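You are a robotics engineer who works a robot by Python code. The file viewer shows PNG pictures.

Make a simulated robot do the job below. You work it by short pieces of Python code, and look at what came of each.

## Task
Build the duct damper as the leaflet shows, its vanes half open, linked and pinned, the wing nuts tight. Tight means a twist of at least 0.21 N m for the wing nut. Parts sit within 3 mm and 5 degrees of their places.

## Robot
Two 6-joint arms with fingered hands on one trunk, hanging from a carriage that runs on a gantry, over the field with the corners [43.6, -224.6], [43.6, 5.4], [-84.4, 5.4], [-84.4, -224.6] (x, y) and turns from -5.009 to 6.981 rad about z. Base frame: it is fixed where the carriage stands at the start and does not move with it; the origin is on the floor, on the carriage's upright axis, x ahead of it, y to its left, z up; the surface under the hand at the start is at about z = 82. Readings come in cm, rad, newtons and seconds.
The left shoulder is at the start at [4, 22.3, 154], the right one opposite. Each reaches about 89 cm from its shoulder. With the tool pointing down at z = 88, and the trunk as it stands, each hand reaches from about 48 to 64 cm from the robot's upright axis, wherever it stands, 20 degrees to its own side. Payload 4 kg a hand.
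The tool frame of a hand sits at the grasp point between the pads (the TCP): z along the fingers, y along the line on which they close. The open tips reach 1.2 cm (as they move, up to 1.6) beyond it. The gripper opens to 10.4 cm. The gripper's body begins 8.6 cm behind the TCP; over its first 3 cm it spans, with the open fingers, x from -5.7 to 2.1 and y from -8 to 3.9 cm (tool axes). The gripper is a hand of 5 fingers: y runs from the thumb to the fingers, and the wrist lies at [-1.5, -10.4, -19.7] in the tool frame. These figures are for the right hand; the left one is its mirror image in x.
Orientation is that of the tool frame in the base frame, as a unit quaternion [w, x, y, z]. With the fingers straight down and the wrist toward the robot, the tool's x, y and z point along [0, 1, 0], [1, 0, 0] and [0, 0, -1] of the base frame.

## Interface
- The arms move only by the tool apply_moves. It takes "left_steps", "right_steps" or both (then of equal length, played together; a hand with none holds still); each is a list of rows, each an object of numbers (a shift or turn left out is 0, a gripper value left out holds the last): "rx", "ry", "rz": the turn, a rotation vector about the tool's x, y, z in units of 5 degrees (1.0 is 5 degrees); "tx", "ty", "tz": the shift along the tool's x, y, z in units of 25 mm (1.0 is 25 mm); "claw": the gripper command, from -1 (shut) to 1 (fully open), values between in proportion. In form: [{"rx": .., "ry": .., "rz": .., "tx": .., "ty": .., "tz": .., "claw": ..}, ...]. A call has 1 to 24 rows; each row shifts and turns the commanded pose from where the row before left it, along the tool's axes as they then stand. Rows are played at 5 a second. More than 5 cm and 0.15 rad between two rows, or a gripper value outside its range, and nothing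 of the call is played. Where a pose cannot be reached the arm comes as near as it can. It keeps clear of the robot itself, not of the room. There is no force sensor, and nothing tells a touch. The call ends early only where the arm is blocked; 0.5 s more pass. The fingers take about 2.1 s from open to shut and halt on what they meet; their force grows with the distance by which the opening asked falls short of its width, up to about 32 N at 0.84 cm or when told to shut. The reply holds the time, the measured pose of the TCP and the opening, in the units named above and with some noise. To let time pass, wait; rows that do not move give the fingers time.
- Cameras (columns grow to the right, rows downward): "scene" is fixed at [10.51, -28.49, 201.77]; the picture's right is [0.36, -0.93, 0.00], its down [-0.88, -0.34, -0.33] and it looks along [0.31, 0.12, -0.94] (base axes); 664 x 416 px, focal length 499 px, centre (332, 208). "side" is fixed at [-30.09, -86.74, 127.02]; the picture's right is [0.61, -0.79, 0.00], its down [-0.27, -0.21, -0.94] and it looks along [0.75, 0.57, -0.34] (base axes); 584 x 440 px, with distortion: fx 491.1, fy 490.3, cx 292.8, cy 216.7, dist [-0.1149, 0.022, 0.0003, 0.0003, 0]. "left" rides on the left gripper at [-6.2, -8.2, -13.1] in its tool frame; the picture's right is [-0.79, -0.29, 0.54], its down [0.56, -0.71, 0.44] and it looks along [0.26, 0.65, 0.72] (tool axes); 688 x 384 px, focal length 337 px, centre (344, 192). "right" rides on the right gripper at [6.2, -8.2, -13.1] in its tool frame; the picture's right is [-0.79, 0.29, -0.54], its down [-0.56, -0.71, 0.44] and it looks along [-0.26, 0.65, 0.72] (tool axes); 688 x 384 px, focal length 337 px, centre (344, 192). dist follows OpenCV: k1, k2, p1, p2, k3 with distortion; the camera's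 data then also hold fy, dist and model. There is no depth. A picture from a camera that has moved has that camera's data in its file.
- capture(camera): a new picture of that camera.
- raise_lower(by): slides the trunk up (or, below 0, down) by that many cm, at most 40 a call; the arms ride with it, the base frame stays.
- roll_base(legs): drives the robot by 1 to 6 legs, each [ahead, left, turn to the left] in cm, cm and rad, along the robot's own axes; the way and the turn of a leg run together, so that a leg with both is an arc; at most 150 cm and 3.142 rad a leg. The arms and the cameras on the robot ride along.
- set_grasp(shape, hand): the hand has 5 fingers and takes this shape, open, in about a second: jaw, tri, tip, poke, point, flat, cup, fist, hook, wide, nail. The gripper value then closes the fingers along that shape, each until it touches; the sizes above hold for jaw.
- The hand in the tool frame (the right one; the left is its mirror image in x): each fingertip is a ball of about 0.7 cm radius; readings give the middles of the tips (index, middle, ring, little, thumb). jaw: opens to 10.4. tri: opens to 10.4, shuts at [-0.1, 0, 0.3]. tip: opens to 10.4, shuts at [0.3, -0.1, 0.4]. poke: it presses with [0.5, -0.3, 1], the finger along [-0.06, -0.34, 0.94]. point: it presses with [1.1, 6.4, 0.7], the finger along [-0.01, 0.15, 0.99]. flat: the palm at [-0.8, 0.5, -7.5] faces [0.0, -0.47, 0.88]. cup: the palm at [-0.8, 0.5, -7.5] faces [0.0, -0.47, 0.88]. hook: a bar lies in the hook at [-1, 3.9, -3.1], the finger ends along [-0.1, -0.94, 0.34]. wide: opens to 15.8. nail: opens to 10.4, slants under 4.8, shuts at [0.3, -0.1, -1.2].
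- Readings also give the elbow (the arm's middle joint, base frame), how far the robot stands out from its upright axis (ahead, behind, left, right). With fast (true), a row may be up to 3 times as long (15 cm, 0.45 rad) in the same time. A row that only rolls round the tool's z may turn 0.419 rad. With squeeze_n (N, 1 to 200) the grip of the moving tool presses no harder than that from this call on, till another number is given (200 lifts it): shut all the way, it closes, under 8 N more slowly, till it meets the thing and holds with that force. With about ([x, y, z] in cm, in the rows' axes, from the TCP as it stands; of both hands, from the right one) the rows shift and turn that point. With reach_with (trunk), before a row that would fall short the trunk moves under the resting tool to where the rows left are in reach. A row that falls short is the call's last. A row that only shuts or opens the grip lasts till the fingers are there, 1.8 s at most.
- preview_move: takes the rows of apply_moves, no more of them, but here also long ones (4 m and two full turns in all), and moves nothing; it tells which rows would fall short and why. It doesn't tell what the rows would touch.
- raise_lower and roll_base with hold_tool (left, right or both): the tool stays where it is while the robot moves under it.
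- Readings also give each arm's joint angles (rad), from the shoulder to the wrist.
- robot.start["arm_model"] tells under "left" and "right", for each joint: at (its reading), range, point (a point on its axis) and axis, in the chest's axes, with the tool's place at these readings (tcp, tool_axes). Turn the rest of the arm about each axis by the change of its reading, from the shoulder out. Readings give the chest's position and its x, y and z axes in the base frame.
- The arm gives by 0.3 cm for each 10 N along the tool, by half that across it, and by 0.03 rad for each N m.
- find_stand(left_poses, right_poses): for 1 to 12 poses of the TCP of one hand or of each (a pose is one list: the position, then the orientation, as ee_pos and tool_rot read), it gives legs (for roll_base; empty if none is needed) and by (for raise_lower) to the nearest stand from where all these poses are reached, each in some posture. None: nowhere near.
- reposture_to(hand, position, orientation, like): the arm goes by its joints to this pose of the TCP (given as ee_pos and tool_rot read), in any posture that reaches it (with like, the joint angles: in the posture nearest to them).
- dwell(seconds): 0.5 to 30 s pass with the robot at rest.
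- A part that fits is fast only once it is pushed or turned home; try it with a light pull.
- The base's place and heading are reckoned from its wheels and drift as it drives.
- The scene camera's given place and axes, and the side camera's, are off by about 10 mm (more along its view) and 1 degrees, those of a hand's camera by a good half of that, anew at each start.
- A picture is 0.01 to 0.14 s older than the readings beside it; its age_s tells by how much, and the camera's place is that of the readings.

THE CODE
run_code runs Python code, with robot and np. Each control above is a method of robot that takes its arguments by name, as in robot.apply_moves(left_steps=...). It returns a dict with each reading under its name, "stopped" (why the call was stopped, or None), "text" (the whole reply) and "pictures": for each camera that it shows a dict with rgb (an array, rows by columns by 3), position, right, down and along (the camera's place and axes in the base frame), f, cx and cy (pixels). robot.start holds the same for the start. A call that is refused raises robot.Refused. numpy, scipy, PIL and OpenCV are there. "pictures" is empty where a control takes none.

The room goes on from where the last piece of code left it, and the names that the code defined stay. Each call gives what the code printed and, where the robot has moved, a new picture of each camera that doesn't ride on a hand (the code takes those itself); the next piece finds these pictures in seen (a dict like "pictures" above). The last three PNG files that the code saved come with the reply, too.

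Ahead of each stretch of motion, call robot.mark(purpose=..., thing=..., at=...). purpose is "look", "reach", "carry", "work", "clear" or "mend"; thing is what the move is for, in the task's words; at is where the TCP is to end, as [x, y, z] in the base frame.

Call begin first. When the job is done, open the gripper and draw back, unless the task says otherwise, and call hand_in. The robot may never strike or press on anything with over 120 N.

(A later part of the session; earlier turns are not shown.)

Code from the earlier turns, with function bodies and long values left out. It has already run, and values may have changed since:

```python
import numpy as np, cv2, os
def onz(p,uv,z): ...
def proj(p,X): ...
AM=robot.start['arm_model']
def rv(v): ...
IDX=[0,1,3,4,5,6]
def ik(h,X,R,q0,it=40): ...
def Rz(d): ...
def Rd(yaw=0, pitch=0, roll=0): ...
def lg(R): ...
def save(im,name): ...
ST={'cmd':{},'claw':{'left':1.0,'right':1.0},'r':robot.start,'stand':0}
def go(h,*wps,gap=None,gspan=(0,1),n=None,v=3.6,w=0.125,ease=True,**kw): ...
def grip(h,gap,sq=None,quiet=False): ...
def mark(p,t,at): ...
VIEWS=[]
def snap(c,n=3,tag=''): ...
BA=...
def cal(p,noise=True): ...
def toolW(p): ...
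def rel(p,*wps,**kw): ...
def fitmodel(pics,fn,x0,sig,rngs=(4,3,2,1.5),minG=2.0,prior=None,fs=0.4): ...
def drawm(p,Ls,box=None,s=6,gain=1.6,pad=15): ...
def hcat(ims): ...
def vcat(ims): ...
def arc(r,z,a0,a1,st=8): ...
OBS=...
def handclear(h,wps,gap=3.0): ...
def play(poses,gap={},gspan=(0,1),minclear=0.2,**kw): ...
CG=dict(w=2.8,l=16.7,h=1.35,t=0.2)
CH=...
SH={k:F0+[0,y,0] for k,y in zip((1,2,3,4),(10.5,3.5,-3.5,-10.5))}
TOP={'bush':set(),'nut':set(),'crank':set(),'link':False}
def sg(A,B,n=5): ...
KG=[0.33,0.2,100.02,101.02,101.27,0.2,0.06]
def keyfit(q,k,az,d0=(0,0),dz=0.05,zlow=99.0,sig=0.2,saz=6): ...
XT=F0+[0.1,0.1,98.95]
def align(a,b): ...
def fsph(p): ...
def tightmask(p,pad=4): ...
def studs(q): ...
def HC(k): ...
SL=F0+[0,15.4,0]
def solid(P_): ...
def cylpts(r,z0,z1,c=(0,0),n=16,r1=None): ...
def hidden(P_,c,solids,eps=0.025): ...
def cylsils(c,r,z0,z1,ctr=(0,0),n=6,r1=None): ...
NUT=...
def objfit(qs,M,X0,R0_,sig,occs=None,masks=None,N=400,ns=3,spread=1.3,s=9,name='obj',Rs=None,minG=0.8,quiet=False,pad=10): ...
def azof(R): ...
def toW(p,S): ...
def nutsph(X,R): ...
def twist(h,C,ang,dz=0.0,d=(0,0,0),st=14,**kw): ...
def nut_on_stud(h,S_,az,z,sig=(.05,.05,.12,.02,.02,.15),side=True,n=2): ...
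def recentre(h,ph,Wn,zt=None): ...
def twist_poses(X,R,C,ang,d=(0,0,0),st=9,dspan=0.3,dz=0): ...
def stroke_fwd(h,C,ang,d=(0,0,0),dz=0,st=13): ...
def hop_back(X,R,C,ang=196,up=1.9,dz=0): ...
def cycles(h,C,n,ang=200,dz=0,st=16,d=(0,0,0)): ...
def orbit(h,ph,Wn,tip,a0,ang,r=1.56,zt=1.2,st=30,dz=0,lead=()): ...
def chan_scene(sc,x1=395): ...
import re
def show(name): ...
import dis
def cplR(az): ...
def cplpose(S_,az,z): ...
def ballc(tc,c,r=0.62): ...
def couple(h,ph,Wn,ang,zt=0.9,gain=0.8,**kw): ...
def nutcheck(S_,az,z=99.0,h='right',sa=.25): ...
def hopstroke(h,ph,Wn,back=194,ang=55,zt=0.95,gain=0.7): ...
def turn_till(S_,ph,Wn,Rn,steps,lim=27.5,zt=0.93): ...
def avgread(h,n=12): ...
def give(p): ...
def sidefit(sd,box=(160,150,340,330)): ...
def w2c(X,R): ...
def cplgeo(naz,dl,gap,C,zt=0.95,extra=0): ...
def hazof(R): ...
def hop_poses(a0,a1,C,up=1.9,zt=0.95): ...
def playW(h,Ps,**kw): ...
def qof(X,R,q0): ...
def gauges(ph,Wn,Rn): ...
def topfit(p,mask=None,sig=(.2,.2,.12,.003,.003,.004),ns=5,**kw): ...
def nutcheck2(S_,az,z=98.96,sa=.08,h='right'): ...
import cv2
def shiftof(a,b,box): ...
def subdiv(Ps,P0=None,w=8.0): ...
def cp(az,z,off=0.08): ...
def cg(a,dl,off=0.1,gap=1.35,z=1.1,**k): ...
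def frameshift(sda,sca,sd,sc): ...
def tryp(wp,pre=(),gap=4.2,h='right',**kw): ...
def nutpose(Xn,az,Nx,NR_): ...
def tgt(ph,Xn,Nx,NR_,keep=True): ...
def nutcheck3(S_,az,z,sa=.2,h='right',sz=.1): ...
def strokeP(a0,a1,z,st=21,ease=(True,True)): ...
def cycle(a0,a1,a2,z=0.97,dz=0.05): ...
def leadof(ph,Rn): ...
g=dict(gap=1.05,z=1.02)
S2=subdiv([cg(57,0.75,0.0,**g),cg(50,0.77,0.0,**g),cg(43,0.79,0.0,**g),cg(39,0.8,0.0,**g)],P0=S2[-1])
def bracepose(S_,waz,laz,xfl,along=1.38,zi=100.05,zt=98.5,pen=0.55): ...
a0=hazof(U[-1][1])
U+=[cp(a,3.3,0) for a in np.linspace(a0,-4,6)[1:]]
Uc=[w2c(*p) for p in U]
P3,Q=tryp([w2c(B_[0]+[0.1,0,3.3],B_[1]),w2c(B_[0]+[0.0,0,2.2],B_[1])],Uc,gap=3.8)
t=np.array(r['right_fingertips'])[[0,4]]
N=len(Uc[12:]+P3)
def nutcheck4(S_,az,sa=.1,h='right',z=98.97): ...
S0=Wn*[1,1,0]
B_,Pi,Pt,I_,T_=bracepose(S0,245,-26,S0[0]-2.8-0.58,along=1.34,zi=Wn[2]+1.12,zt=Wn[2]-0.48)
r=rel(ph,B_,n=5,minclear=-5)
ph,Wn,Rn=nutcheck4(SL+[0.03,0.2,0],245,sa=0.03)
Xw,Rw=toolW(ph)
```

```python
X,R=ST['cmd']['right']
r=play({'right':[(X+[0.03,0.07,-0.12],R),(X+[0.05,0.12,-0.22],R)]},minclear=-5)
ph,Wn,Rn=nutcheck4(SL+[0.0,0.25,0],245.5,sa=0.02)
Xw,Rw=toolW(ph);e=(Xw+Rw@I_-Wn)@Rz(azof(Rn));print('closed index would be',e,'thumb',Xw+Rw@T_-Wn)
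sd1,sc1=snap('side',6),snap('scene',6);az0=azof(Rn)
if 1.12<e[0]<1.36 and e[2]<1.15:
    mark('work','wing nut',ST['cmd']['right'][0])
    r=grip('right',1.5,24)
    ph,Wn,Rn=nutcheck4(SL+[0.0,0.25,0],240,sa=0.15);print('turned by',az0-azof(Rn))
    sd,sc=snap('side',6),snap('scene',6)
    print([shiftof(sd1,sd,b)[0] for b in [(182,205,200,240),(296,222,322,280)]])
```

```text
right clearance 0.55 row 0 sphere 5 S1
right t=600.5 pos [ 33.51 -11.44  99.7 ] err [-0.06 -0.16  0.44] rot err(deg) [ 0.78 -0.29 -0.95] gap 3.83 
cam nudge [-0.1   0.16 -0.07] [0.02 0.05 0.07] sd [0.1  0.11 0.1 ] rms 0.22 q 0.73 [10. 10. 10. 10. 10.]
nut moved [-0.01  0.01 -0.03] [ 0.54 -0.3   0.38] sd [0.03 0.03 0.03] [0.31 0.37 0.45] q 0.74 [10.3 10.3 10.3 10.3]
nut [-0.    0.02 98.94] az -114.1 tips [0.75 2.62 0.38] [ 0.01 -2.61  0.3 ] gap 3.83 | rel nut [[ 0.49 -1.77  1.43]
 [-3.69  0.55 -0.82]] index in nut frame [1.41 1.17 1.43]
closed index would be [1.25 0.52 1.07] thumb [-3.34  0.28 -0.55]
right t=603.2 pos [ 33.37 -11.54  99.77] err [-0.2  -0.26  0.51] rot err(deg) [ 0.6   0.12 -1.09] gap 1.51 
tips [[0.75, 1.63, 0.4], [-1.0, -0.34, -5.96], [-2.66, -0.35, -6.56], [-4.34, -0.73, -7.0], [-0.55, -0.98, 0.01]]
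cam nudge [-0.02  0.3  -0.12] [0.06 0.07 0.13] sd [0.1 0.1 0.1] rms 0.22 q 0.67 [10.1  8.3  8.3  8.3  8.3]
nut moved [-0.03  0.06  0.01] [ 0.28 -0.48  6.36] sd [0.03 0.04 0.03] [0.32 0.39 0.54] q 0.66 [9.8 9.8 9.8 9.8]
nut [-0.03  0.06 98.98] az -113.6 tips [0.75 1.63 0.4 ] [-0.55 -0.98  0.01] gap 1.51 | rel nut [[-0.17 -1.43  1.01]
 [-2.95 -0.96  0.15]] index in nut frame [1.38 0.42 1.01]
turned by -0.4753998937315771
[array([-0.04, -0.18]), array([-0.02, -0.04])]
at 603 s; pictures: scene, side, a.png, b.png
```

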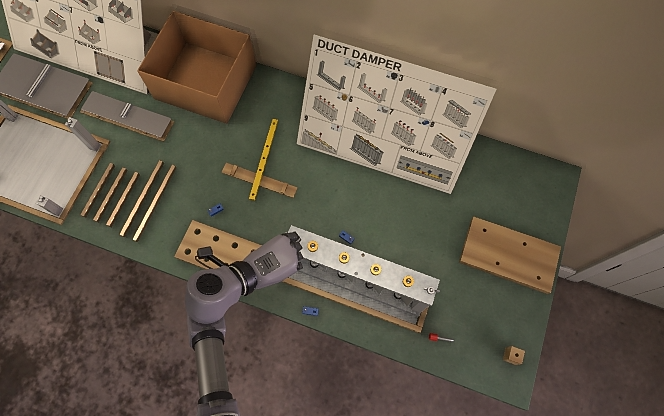

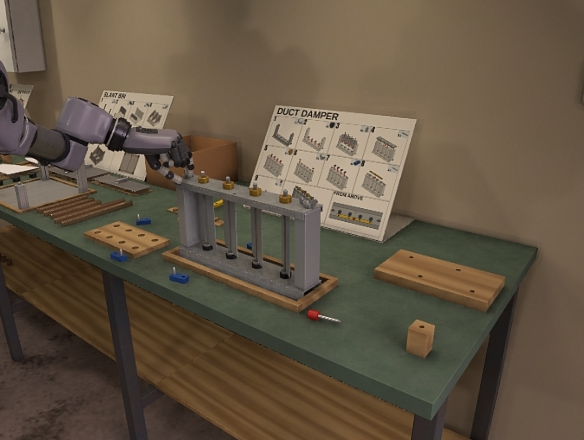

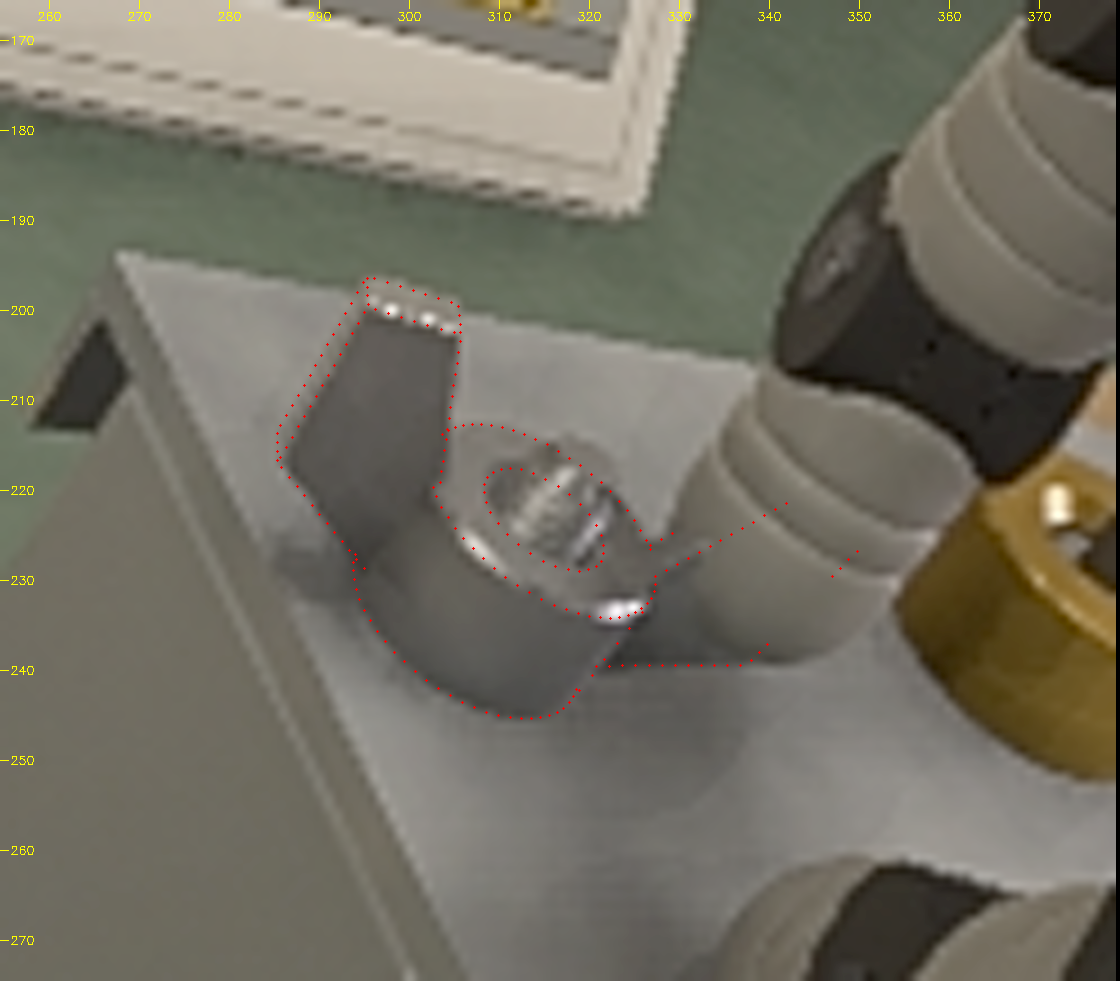

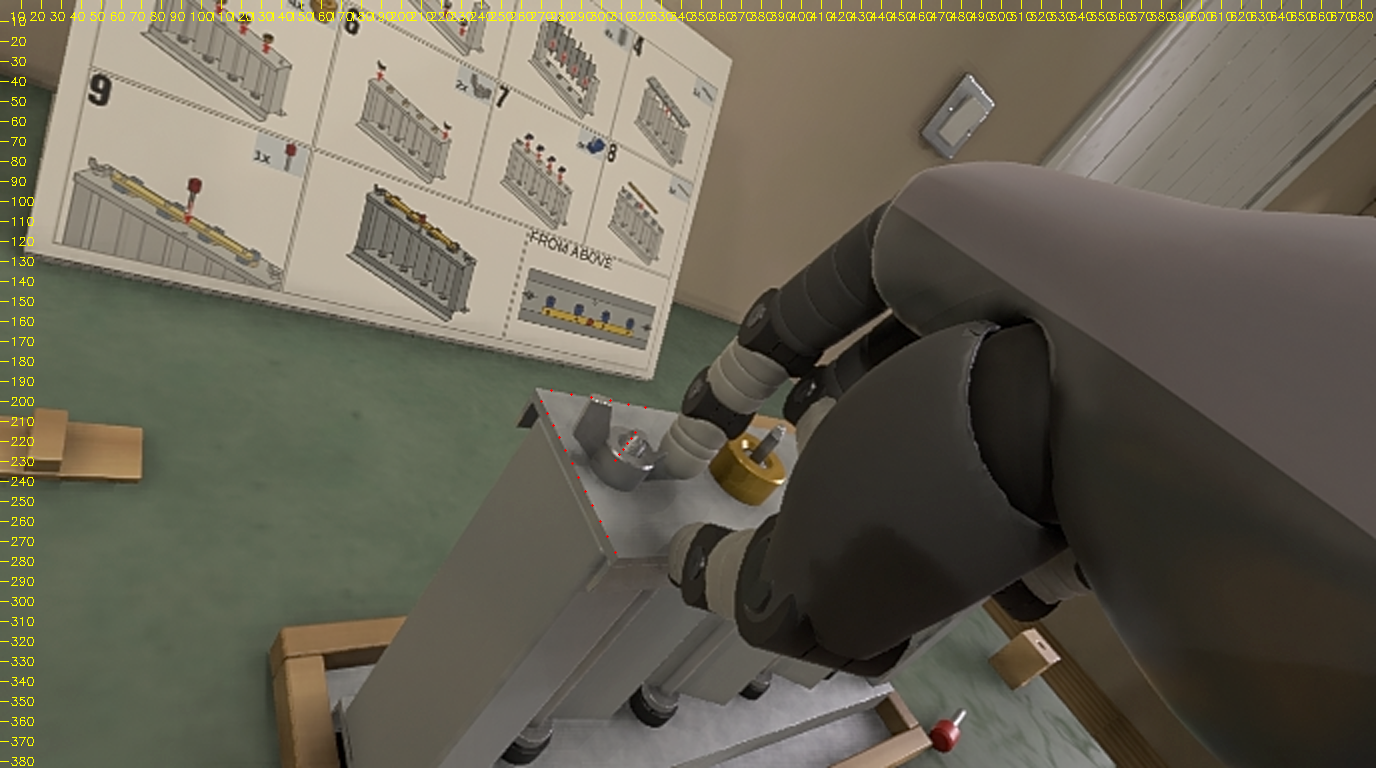

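```python
X,R=ST['cmd']['right']
mark('clear','wing nut',X+[-0.5,0,4])
r=grip('right',3.9,10)
t=np.array(r['right_fingertips'])[[0,4]]
assert t[0,1]>2.3 and t[1,1]<-2.3
r=go('right',(X+[0.1,-0.1,1.2],R),(X+[-0.3,0,4.0],R),v=1.5,minclear=-5)
TOP['occ']=TOP['occ']+[s for s in nutsph(SL+[0,0,98.95],Rz(66))]
ph=snap('right',4);save(ph['rgb'],'a.png')
print({k:OBS[k] for k in ['V1','S1','postL','postR','sill','B1','rack']})
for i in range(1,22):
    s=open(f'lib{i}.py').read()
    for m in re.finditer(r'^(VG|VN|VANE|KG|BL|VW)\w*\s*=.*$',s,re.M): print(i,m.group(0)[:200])
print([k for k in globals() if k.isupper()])
```

```text
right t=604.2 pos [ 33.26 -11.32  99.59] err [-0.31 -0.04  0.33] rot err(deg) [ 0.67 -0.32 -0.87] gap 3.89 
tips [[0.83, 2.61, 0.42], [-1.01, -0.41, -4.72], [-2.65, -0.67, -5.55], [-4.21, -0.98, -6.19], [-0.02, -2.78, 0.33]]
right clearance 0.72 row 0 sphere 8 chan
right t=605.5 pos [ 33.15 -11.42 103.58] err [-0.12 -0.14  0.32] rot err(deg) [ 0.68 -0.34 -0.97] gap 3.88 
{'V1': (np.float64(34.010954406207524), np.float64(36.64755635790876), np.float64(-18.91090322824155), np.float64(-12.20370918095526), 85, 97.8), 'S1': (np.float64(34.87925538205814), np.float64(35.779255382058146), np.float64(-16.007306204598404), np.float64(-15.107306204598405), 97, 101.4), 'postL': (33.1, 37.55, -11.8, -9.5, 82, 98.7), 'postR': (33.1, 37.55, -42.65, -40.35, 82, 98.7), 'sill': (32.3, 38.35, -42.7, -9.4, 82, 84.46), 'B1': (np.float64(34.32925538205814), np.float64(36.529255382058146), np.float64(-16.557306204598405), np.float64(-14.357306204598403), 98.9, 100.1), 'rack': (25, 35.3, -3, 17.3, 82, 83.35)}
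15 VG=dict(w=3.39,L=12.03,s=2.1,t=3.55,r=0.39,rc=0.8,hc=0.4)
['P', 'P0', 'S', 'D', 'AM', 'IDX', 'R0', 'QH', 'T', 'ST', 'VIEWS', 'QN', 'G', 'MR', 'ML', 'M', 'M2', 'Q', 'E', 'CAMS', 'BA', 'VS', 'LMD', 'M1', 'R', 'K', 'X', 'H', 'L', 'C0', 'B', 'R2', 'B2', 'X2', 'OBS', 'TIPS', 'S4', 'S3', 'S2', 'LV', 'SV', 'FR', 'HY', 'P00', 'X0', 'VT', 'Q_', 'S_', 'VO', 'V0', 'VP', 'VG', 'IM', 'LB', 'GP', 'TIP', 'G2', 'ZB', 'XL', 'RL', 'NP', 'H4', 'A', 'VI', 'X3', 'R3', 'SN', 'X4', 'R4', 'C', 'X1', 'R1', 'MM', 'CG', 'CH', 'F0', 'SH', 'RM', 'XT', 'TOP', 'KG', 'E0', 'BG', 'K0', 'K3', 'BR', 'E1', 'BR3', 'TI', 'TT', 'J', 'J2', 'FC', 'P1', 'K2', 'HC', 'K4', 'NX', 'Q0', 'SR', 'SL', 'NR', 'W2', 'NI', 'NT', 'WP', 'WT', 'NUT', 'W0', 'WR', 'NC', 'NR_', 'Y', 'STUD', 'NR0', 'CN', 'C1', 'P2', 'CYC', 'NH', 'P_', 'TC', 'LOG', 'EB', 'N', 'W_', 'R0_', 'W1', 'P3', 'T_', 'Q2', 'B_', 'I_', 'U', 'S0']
at 606 s; pictures: scene, side, a.png
```

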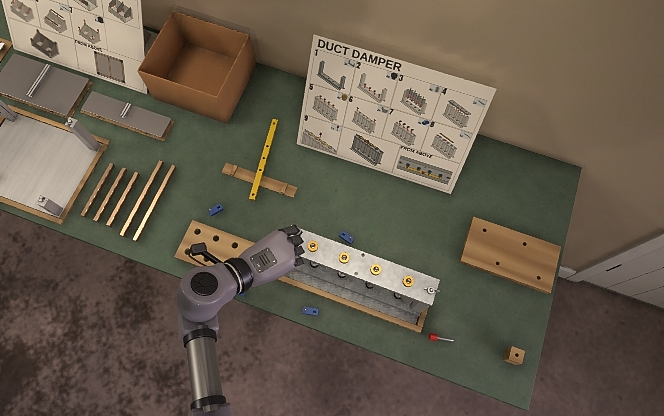

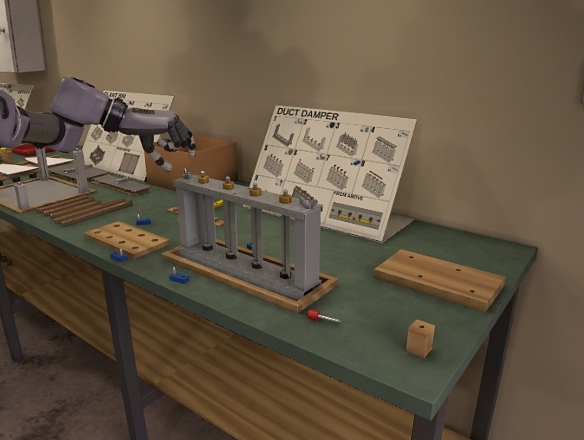

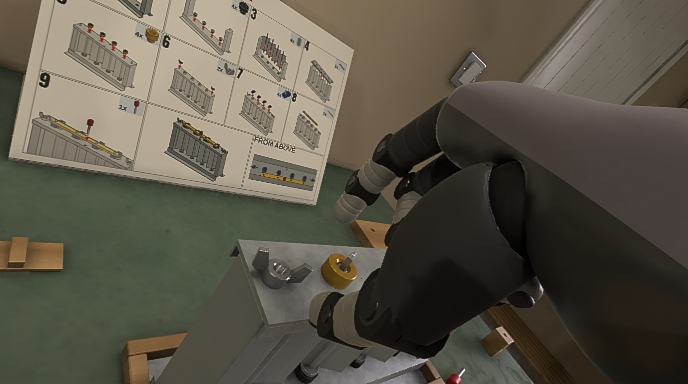

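```python
CR0={1:[39.5,13,82.6],2:[22.7,-0.6,82.6],3:[24.6,-18.8,82.6],4:[44.5,-20.2,82.6]}
def viewsof(X,n=6,t0=250,mind=0.0):
    out=[]
    for p in VIEWS:
        if p['cam'] not in('left','right') or p['t']<t0: continue
        q=cal(p);v=np.array(X)-q['position']
        if v@q['along']<5: continue
        u=proj(q,np.array(X,float))
        if not(25<u[0]<663 and 25<u[1]<359): continue
        pa=p['rgb'][int(u[1])-12:int(u[1])+12,int(u[0])-12:int(u[0])+12].astype(int);bl=((pa[...,2]-pa[...,0])>30).sum()
        if bl>60: out.append((v@q['along'],p['id'],bl,v/np.linalg.norm(v)))
    out.sort(key=lambda r:r[0]);sel=[]
    for o in out:
        if all(o[3]@s[3]<np.cos(np.radians(7)) for s in sel): sel.append(o)
    return sel[:n]
ims=[]
for k,X in CR0.items():
    sel=viewsof(X);print(k,[(s[1],round(s[0]),s[1] in BA['view']) for s in sel]);row=[]
    for s in sel[:4]:
        p=VIEWS[s[1]];u=proj(cal(p),np.array(X,float)).astype(int);h=int(2.7*337/s[0]);row.append(cv2.resize(p['rgb'][max(0,u[1]-h):u[1]+h,max(0,u[0]-h):u[0]+h],(380,380),interpolation=cv2.INTER_CUBIC))
    ims.append(hcat(row))
save(vcat(ims),'a.png')
```

```text
1 [(351, 36, True), (191, 41, False), (330, 45, True), (204, 46, False), (205, 54, True), (232, 57, True)]
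2 [(360, 27, True), (354, 33, True), (345, 38, True), (232, 42, True), (241, 57, True)]
3 [(345, 25, True), (325, 25, False), (256, 31, True), (209, 33, True), (232, 34, True), (335, 36, True)]
4 [(203, 22, False), (158, 23, False), (184, 27, True), (157, 28, True), (335, 35, True)]
at 606 s; pictures: a.png
```

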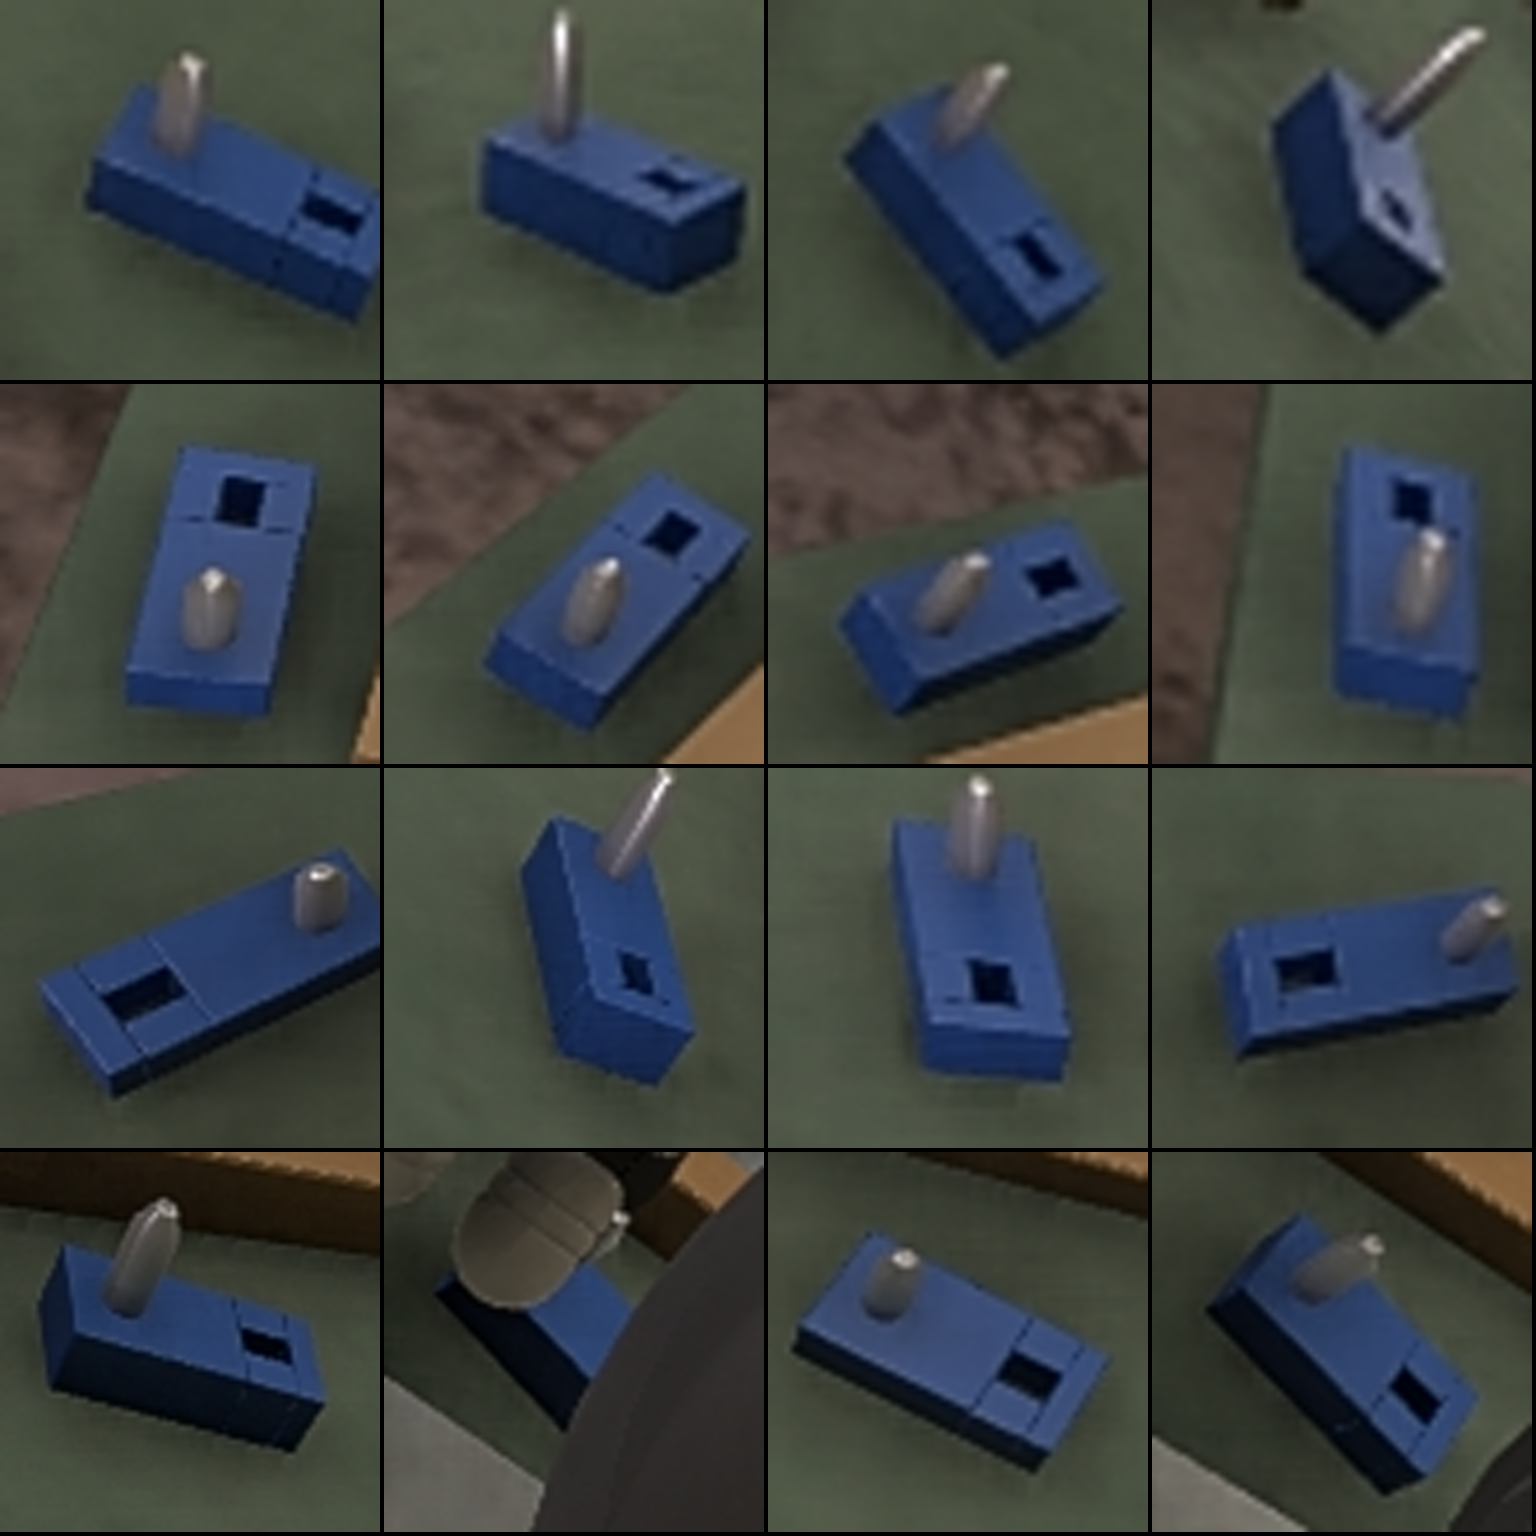

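```python
lib22='''
KD=dict(x0=0.8,x1=2.85,w=0.85,h=1.15,sa=0.36,sb=0.23,px=2.1,pr=0.29,pz=2.4,pt=2.95,pr2=0.12)
def crank_edges(c,g=None):
    g=g or KD;x0,x1,w,h,sa,sb,px,pr,pz,pt,pr2=[g[k] for k in('x0','x1','w','h','sa','sb','px','pr','pz','pt','pr2')];E=[]
    for s in(1,-1):
        for z in(0.01,h): E.append(sg([-x0+.1,s*w,z],[x1-.1,s*w,z],30))
        for x in(-x0,x1): E.append(sg([x,s*w,.1],[x,s*w,h-.1],9))
        E+=[sg([-sa+.06,s*sb,h],[sa-.06,s*sb,h],8),sg([s*sa,-sb+.05,h],[s*sa,sb-.05,h],6)]
    for x in(-x0,x1):
        for z in(0.01,h): E.append(sg([x,-w+.1,z],[x,w-.1,z],14))
    t=np.degrees(np.arctan2(c[1],c[0]-px))
    E+=cylsils(c,pr,h+.15,pz,(px,0),n=10)+cylsils(c,pr,pz+.08,pt-.08,(px,0),n=5,r1=pr2)+[arc(pr,h+.01,t-70,t+70.1,20)+[px,0,0],arc(pr2,pt,t+110,t+250.1,35)+[px,0,0]]
    return E
def crankmodel(g=None):
    g=g or KD
    return dict(edges=lambda c:crank_edges(c,g),solids=[solid([[x,y,z] for x in(-g['x0'],g['x1']) for y in(g['w'],-g['w']) for z in(0,g['h'])]),solid(np.vstack([cylpts(g['pr'],g['h'],g['pz'],(g['px'],0)),cylpts(g['pr2'],g['pz'],g['pt'],(g['px'],0))]))],c=np.array([1.0,0,0.6]))
CRK=crankmodel()
'''
open('lib22.py','w').write(lib22);exec(lib22)
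def bluec(p,X):
    q=cal(p);u=proj(q,np.array(X,float)).astype(int);h=45;a=p['rgb'].astype(int);m=np.zeros(a.shape[:2],bool);sl=np.s_[max(0,u[1]-h):u[1]+h,max(0,u[0]-h):u[0]+h];m[sl]=((a[...,2]-a[...,0])>22)[sl]
    v,u_=np.where(m);return onz(q,np.array([u_.mean(),v.mean()]),82.9)
init={1:(351,330,204,191),2:(360,354,345),3:(345,325,256,209),4:(203,184,157,335)};AZ0={1:128,2:-103,3:85,4:-103}
FITS={};ims=[]
for k in init:
    row=[]
    for i in init[k]:
        p=VIEWS[i];c=bluec(p,CR0[k]);R_=Rz(AZ0[k]);X_=np.r_[c[:2],82.15]-R_@[1,0,0]
        Xf,Rf,im=objfit([cal(p)],CRK,X_,R_,(.2,.2,.03,.003,.003,.2),N=1500,ns=3,quiet=True,s=5,pad=6);FITS[k,i]=(Xf,Rf);print(k,i,Xf,'%.1f'%azof(Rf));row.append(cv2.resize(im,(380,int(380*im.shape[0]/im.shape[1]))))
    ims.append(hcat(row))
save(vcat(ims),'a.png')
```

```text
1 351 [40.81 12.1  82.13] 142.5
1 330 [40.39 11.98 82.14] 142.7
1 204 [40.59 12.08 82.15] 142.0
1 191 [40.76 12.06 82.14] 142.2
2 360 [22.98  0.43 82.13] -85.1
2 354 [23.12  0.47 82.13] -83.8
2 345 [23.15  0.38 82.13] -84.5
3 345 [ 25.07 -19.48  82.13] 102.0
3 325 [ 25.15 -19.42  82.13] 99.4
3 256 [ 24.97 -19.6   82.14] 100.5
3 209 [ 24.87 -19.54  82.13] 102.0
4 203 [ 45.02 -19.54  82.09] -103.9
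4 184 [ 44.87 -19.35  82.12] -105.7
4 157 [ 44.93 -19.33  82.1 ] -105.6
4 335 [ 44.97 -19.31  82.13] -104.2
at 606 s; pictures: a.png
```

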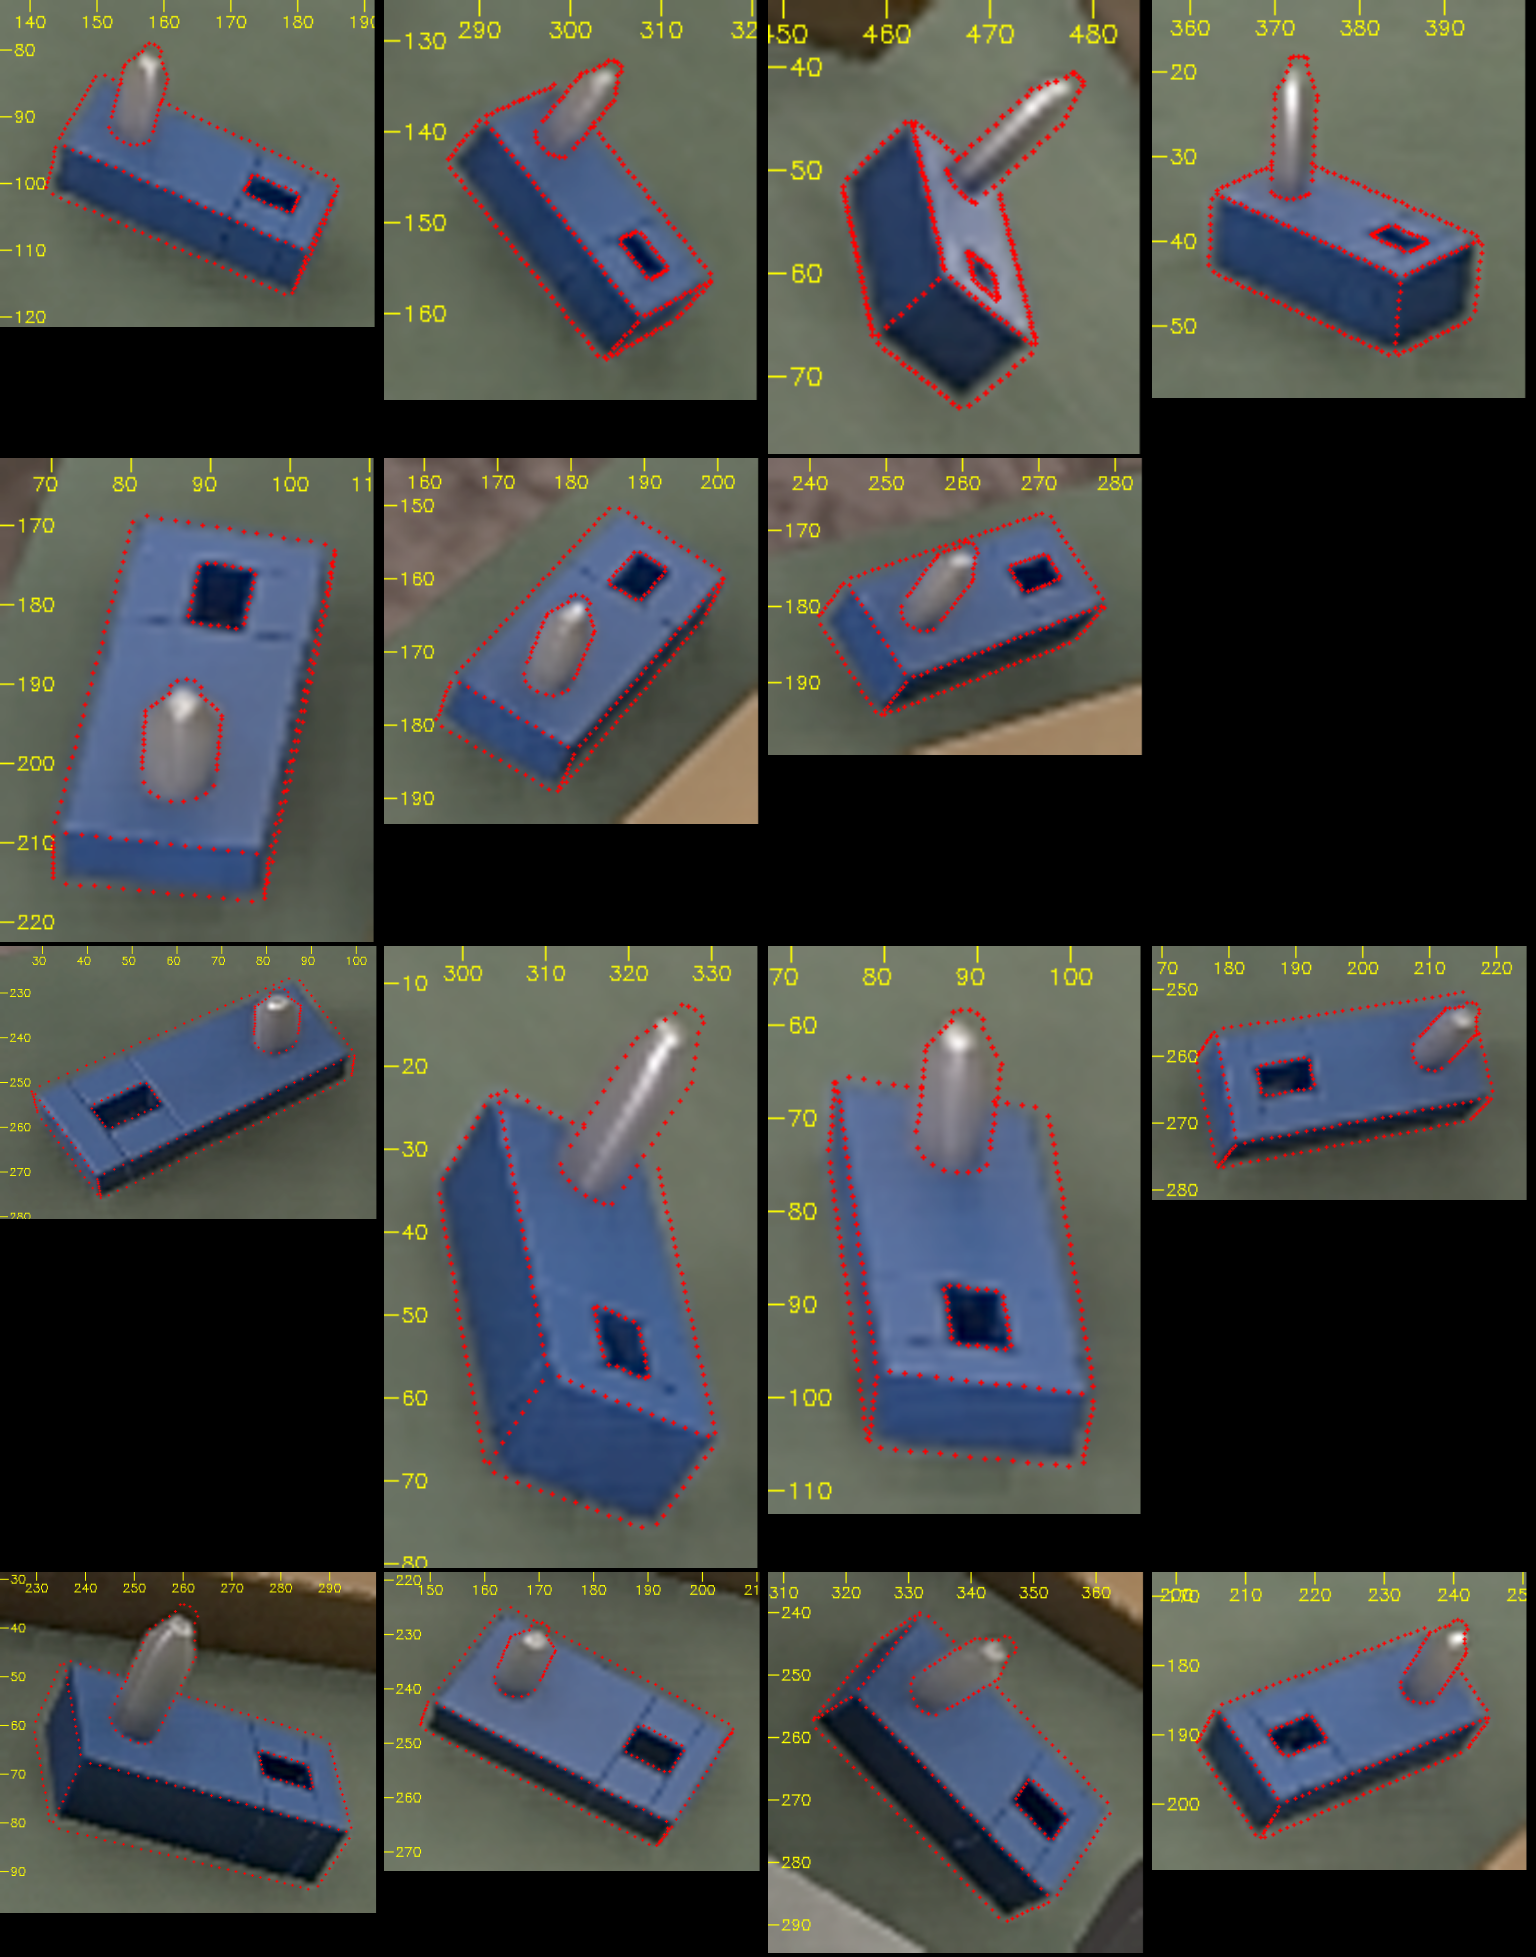

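```python
keys=list(KD);vs=[(k,i) for (k,i) in FITS if i not in(191,204,330)];qs=[cal(VIEWS[i]) for k,i in vs]
g0=dict(KD,w=0.81,x1=2.8,h=1.12,pr=0.26,pt=2.85,pz=2.35)
def mk(g,q,X,R):
    c=R.T@(q['position']-X);M_=crankmodel(g);E=M_['edges'](c);return [(j,np.where(~hidden(L,c,M_['solids']))[0]) for j,L in enumerate(E)],c
sel=[mk(g0,q,*FITS[v]) for q,v in zip(qs,vs)]
def fn(x,n):
    g={k:g0[k]+x[j] for j,k in enumerate(keys)};o=len(keys)+3*n;X,R=FITS[vs[n]];X=X*[1,1,0]+[x[o],x[o+1],82.15];R=Rz(azof(R)+np.degrees(x[o+2]));E=crank_edges(sel[n][1],g);out=[]
    for j,idx in sel[n][0]:
        for r_ in np.split(idx,np.where(np.diff(idx)>1)[0]+1):
            if len(r_)>=3: out.append(E[j][r_]@R.T+X)
    return out
sig=np.r_[[0.08]*len(keys),[0.1,0.1,0.03]*len(vs)]
x,sd_,e=fitmodel(qs,fn,np.zeros(len(sig)),sig,minG=0.8,prior=np.zeros(len(sig)),rngs=(1.5,1.2,1.2))
print({k:(round(g0[k]+x[j],3),round(sd_[j],3)) for j,k in enumerate(keys)},e)
for n,v in enumerate(vs): o=len(keys)+3*n;print(v,FITS[v][0][:2]+x[o:o+2],'%.1f'%(azof(FITS[v][1])+np.degrees(x[o+2])))
save(hcat([drawm(qs[n],fn(x,n),None,8,1.4,5) for n in(1,5,8)]),'a.png')
```

```text
{'x0': (np.float64(0.784), np.float64(0.006)), 'x1': (np.float64(2.784), np.float64(0.006)), 'w': (np.float64(0.789), np.float64(0.002)), 'h': (np.float64(1.056), np.float64(0.006)), 'sa': (np.float64(0.367), np.float64(0.005)), 'sb': (np.float64(0.224), np.float64(0.005)), 'px': (np.float64(2.096), np.float64(0.006)), 'pr': (np.float64(0.291), np.float64(0.003)), 'pz': (np.float64(2.326), np.float64(0.022)), 'pt': (np.float64(2.72), np.float64(0.029)), 'pr2': (np.float64(0.1), np.float64(0.019))} 0.24406697789115533
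(1, 351) [40.83 12.14] 142.7
(2, 360) [22.95  0.44] -84.5
(2, 354) [23.14  0.5 ] -84.8
(2, 345) [23.16  0.41] -84.7
(3, 345) [ 25.09 -19.48] 102.0
(3, 325) [ 25.2  -19.34] 101.7
(3, 256) [ 24.95 -19.54] 101.5
(3, 209) [ 24.88 -19.52] 101.8
(4, 203) [ 45.01 -19.51] -105.2
(4, 184) [ 44.89 -19.35] -105.3
(4, 157) [ 44.93 -19.35] -105.6
(4, 335) [ 44.98 -19.34] -105.1
at 606 s; pictures: a.png
```

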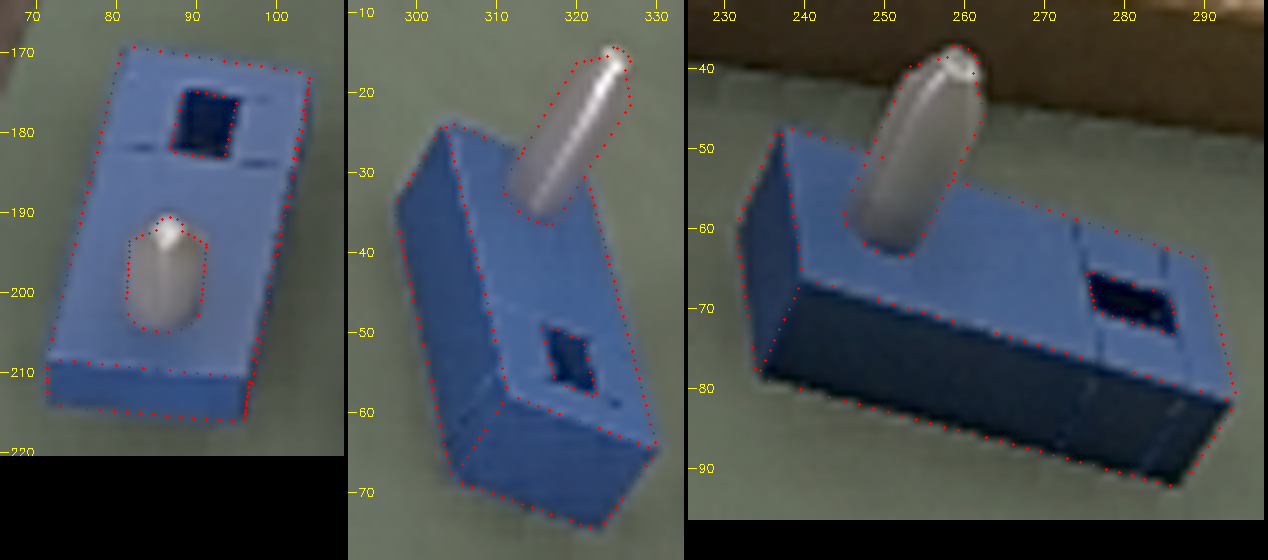

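```python
KD.update(x0=0.79,x1=2.79,w=0.795,h=1.07,sa=0.367,sb=0.225,px=2.1,pr=0.29,pz=2.33,pt=2.75,pr2=0.11);CRK=crankmodel()
CRP={1:(np.array([40.75,12.1,82.15]),142.6),2:(np.array([23.08,0.44,82.15]),-84.7),3:(np.array([25.03,-19.46,82.15]),101.7),4:(np.array([44.95,-19.36,82.15]),-105.3)}
KA={1:116,2:109.6,3:106,4:95.5}
print(KG)
for k in KA:
    c=[]
    for p in VIEWS[300:]:
        if p['cam']=='right' and p['id'] in BA['view']:
            q=cal(p);X=SH[k]*[1,1,0]+[0,0,100.8];v=X-q['position'];u=proj(q,X)
            if v@q['along']>4 and 15<u[0]<673 and 15<u[1]<369 and not tightmask(p,5)[int(u[1]),int(u[0])]: c.append((p['id'],round(float(v@q['along']),1)))
    print(k,c[-14:])
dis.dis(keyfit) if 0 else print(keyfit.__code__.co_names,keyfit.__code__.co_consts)
```

```text
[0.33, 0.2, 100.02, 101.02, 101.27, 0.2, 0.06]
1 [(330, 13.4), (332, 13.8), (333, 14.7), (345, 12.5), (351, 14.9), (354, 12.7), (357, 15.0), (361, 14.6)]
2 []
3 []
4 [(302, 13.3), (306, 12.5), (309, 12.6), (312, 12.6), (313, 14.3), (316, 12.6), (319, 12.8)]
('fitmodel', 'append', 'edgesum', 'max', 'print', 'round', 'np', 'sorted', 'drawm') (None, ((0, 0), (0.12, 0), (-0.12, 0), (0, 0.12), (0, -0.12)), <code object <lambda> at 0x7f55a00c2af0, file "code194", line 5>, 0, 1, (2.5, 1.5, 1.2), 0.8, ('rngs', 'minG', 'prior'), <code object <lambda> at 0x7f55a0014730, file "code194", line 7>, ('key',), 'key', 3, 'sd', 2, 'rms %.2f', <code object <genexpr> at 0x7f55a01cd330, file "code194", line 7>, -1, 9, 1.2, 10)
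at 606 s; pictures: none, as the robot has not moved
```

```python
lib23='''
def keyb_edges(c,bush=True):
    a,b,zs,zc,zt,a2,b2=.33,.2,0.02,1.02,1.27,.2,.06;E=[]
    for u in(1,-1):
        for v in(1,-1): E+=[sg([u*a,v*b,.15],[u*a,v*b,zc-.05],9),sg([u*a,v*b,zc],[u*a2,v*b2,zt],4)]
        E+=[sg([u*a,-b*.8,zc],[u*a,b*.8,zc],5),sg([-a*.8,u*b,zc],[a*.8,u*b,zc],7),sg([u*a2,-b2,zt],[u*a2,b2,zt],3),sg([-a2*.9,u*b2,zt],[a2*.9,u*b2,zt],5)]
    if bush:
        t=np.degrees(np.arctan2(c[1],c[0]));E+=[arc(1.08,0.05,t+100,t+260,5),arc(1.1,-1.04,t-80,t+80,5),arc(0.575,0.05,0,355,10)]+cylsils(c,1.1,-.95,-.05,n=8)
    return E
KEYB=dict(edges=keyb_edges,solids=[solid([[u*.33,v*.2,z] for u in(1,-1) for v in(1,-1) for z in(0,1.02)]+[[u*.2,v*.06,1.27] for u in(1,-1) for v in(1,-1)]),solid(cylpts(1.09,-1.05,0.05))],c=np.array([0,0,0.]))
def SHk(k,z=100.0): return np.r_[SH[k][:2],z]
'''
open('lib23.py','w').write(lib23);exec(lib23)
ims=[]
for k,ids in((1,(345,354,361)),(4,(306,316,319))):
    for i in ids:
        p=VIEWS[i];X,R,im=objfit([cal(p)],KEYB,SHk(k),Rz(KA[k]),(.12,.12,.08,.003,.003,.15),masks=[tightmask(p,2)],N=1000,ns=4,quiet=True,s=6,pad=3);print(k,i,X-SHk(k),'%.1f'%azof(R));ims.append(cv2.resize(im,(500,500)))
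save(vcat([hcat(ims[:3]),hcat(ims[3:])]),'a.png')
```

```text
1 345 [ 0.1   0.14 -0.07] 117.8
1 354 [ 0.12  0.13 -0.09] 122.0
1 361 [ 0.21  0.09 -0.05] 124.0
4 306 [ 0.08  0.06 -0.08] 96.1
4 316 [ 0.09  0.06 -0.06] 97.4
4 319 [0.09 0.1  0.  ] 96.6
at 606 s; pictures: a.png
```

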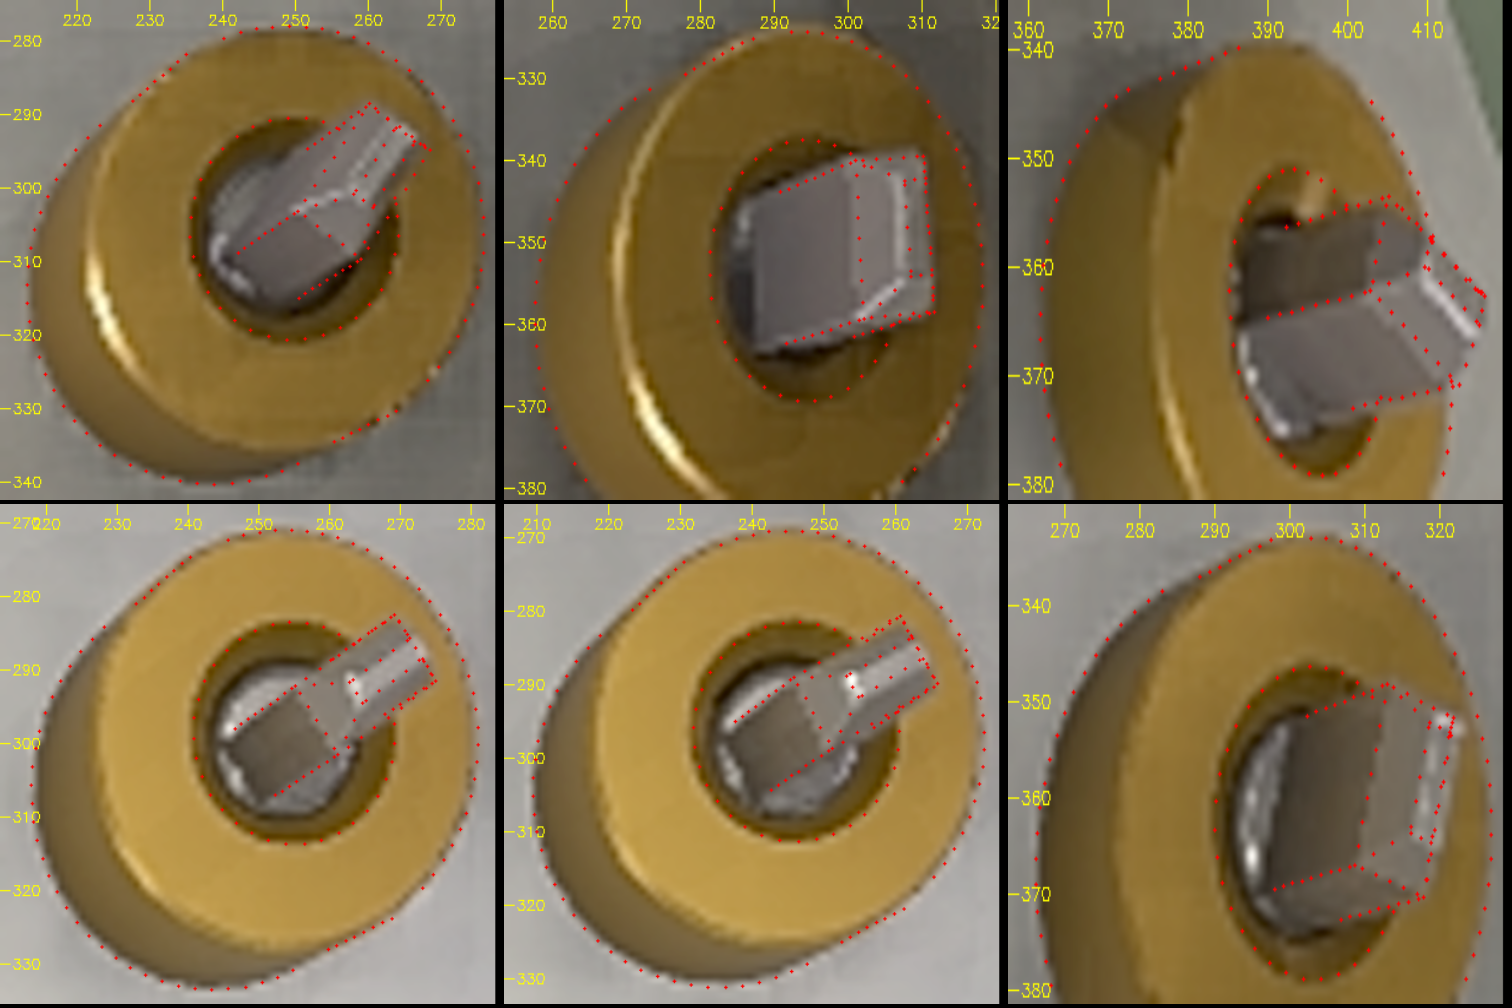

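```python
print([HC(k) for k in(1,4)],SH[1],XT,SL)
KA.update({1:123,4:97})
lib24='''
CI,CT=np.array([0.76,2.3,0.41]),np.array([0.02,-2.55,0.27]);CC=(CI+CT)/2
def lenR(az,lean=0): return Rz(az)@rv([np.radians(lean),0,0])@Rz(-90)@Rd(90)@align(CI-CT,[0,1,0])
def crankgrip(X,caz,lean=0,flip=True,zc=0.72):
    """tool pose for the lengthwise pinch; flip: the pin lies toward the thumb"""
    R=lenR(caz+180*flip,lean);return (np.array(X,float)+Rz(caz)@[1.0,0,zc]-R@CC,R)
def interp(Ps,st=12,d=5):
    out=[Ps[0]]
    for X,R in Ps[1:]:
        X0,R0_=out[-1];a=lg(R@R0_.T);n=int(max(1,np.ceil(np.degrees(np.linalg.norm(a))/st),np.ceil(np.linalg.norm(X-X0)/d)))
        out+=[(X0+(X-X0)*i/n,rv(a*i/n)@R0_) for i in range(1,n+1)]
    return out
SEEDS=[np.array([0.1,0.3,0,1.4,0.3,-1.1,0.]),np.array([0.2,0.3,0,1.0,-0.3,-1.6,2.]),np.array([0.1,0.5,0,1.2,1.3,-1.1,-1.3])]
def evalpath(h,Ps,st,q0=None):
    ch=np.array(st[:3],float);Rc=Rz(st[3]);rg=np.array(AM[h]['range']);best_=None
    for s in (SEEDS if q0 is None else [q0]):
        q,e=ik(h,Rc.T@(Ps[0][0]-ch),Rc.T@Ps[0][1],s.copy())
        if e>0.1: q,e=ik(h,Rc.T@(Ps[0][0]-ch),Rc.T@Ps[0][1],q)
        if e>0.1 or q[5]>0: continue
        Q=[]
        for X,R in Ps:
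            q,e=ik(h,Rc.T@(X-ch),Rc.T@R,q);Q.append(q)
            if e>0.1: return -1,None
        Q=np.array(Q);mg=np.minimum(Q-rg[:,0],rg[:,1]-Q)[:,IDX].min()
        return min(mg,np.abs(Q[:,5]).min()-0.3,Q[:,3].min()-0.45),Q
    return -1,None
'''
open('lib24.py','w').write(lib24);exec(lib24)
def task(c,k,lean=0,alt=False):
    X,caz=CRP[c];G=crankgrip(X,caz,lean);a=KA[k]+180*alt;a=caz+((a-caz+180)%360-180);P1=crankgrip(SHk(k,100.05),a,lean)
    up=lambda P,z:(np.r_[P[0][:2],z],P[1])
    tw=np.linspace(a,a+((180-a+180)%360-180),5)
    return [G,up(G,104),up(P1,104)]+[crankgrip(SHk(k,100.05),t,lean) for t in tw]
st0=np.r_[ST['r']['chest position'],33.8]
import time;t0=time.time()
for c,k,lean,alt in[(2,1,0,True),(3,2,0,False),(3,3,-10,False),(3,3,10,False),(3,4,0,False),(1,2,0,False),(4,3,25,True),(4,3,-25,True)]:
    Ps=task(c,k,lean,alt);print(c,k,lean,alt,'hand az',[round(hazof(p[1])) for p in Ps[1:4]+Ps[-1:]],'z',Ps[0][1][:,2].round(2),'clear %.1f'%handclear('right',interp(Ps[:2]),4.5),[round(evalpath('right',interp(Ps),st0+[0,0,dz,0])[0],2) for dz in(0,-6,-12)])
print(time.time()-t0)
```

```text
[array([ 35.43, -15.46,   0.  ]), array([ 35.43, -36.46,   0.  ])] [ 35.33 -15.56   0.  ] [ 35.43 -25.96  98.95] [ 35.33 -10.66   0.  ]
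Traceback (most recent call last):
  File "code357", line 39, in <module>
    Ps=task(c,k,lean,alt);print(c,k,lean,alt,'hand az',[round(hazof(p[1])) for p in Ps[1:4]+Ps[-1:]],'z',Ps[0][1][:,2].round(2),'clear %.1f'%handclear('right',interp(Ps[:2]),4.5),[round(evalpath('right',interp(Ps),st0+[0,0,dz,0])[0],2) for dz in(0,-6,-12)])
                                                                                                                                ~~~~~~~~~~~~^~~~~~~~~~~~~~~~~~~~~~~~~~~~~~~~~~~~~~
TypeError: not all arguments converted during string formatting
at 606 s; pictures: none, as the robot has not moved
```

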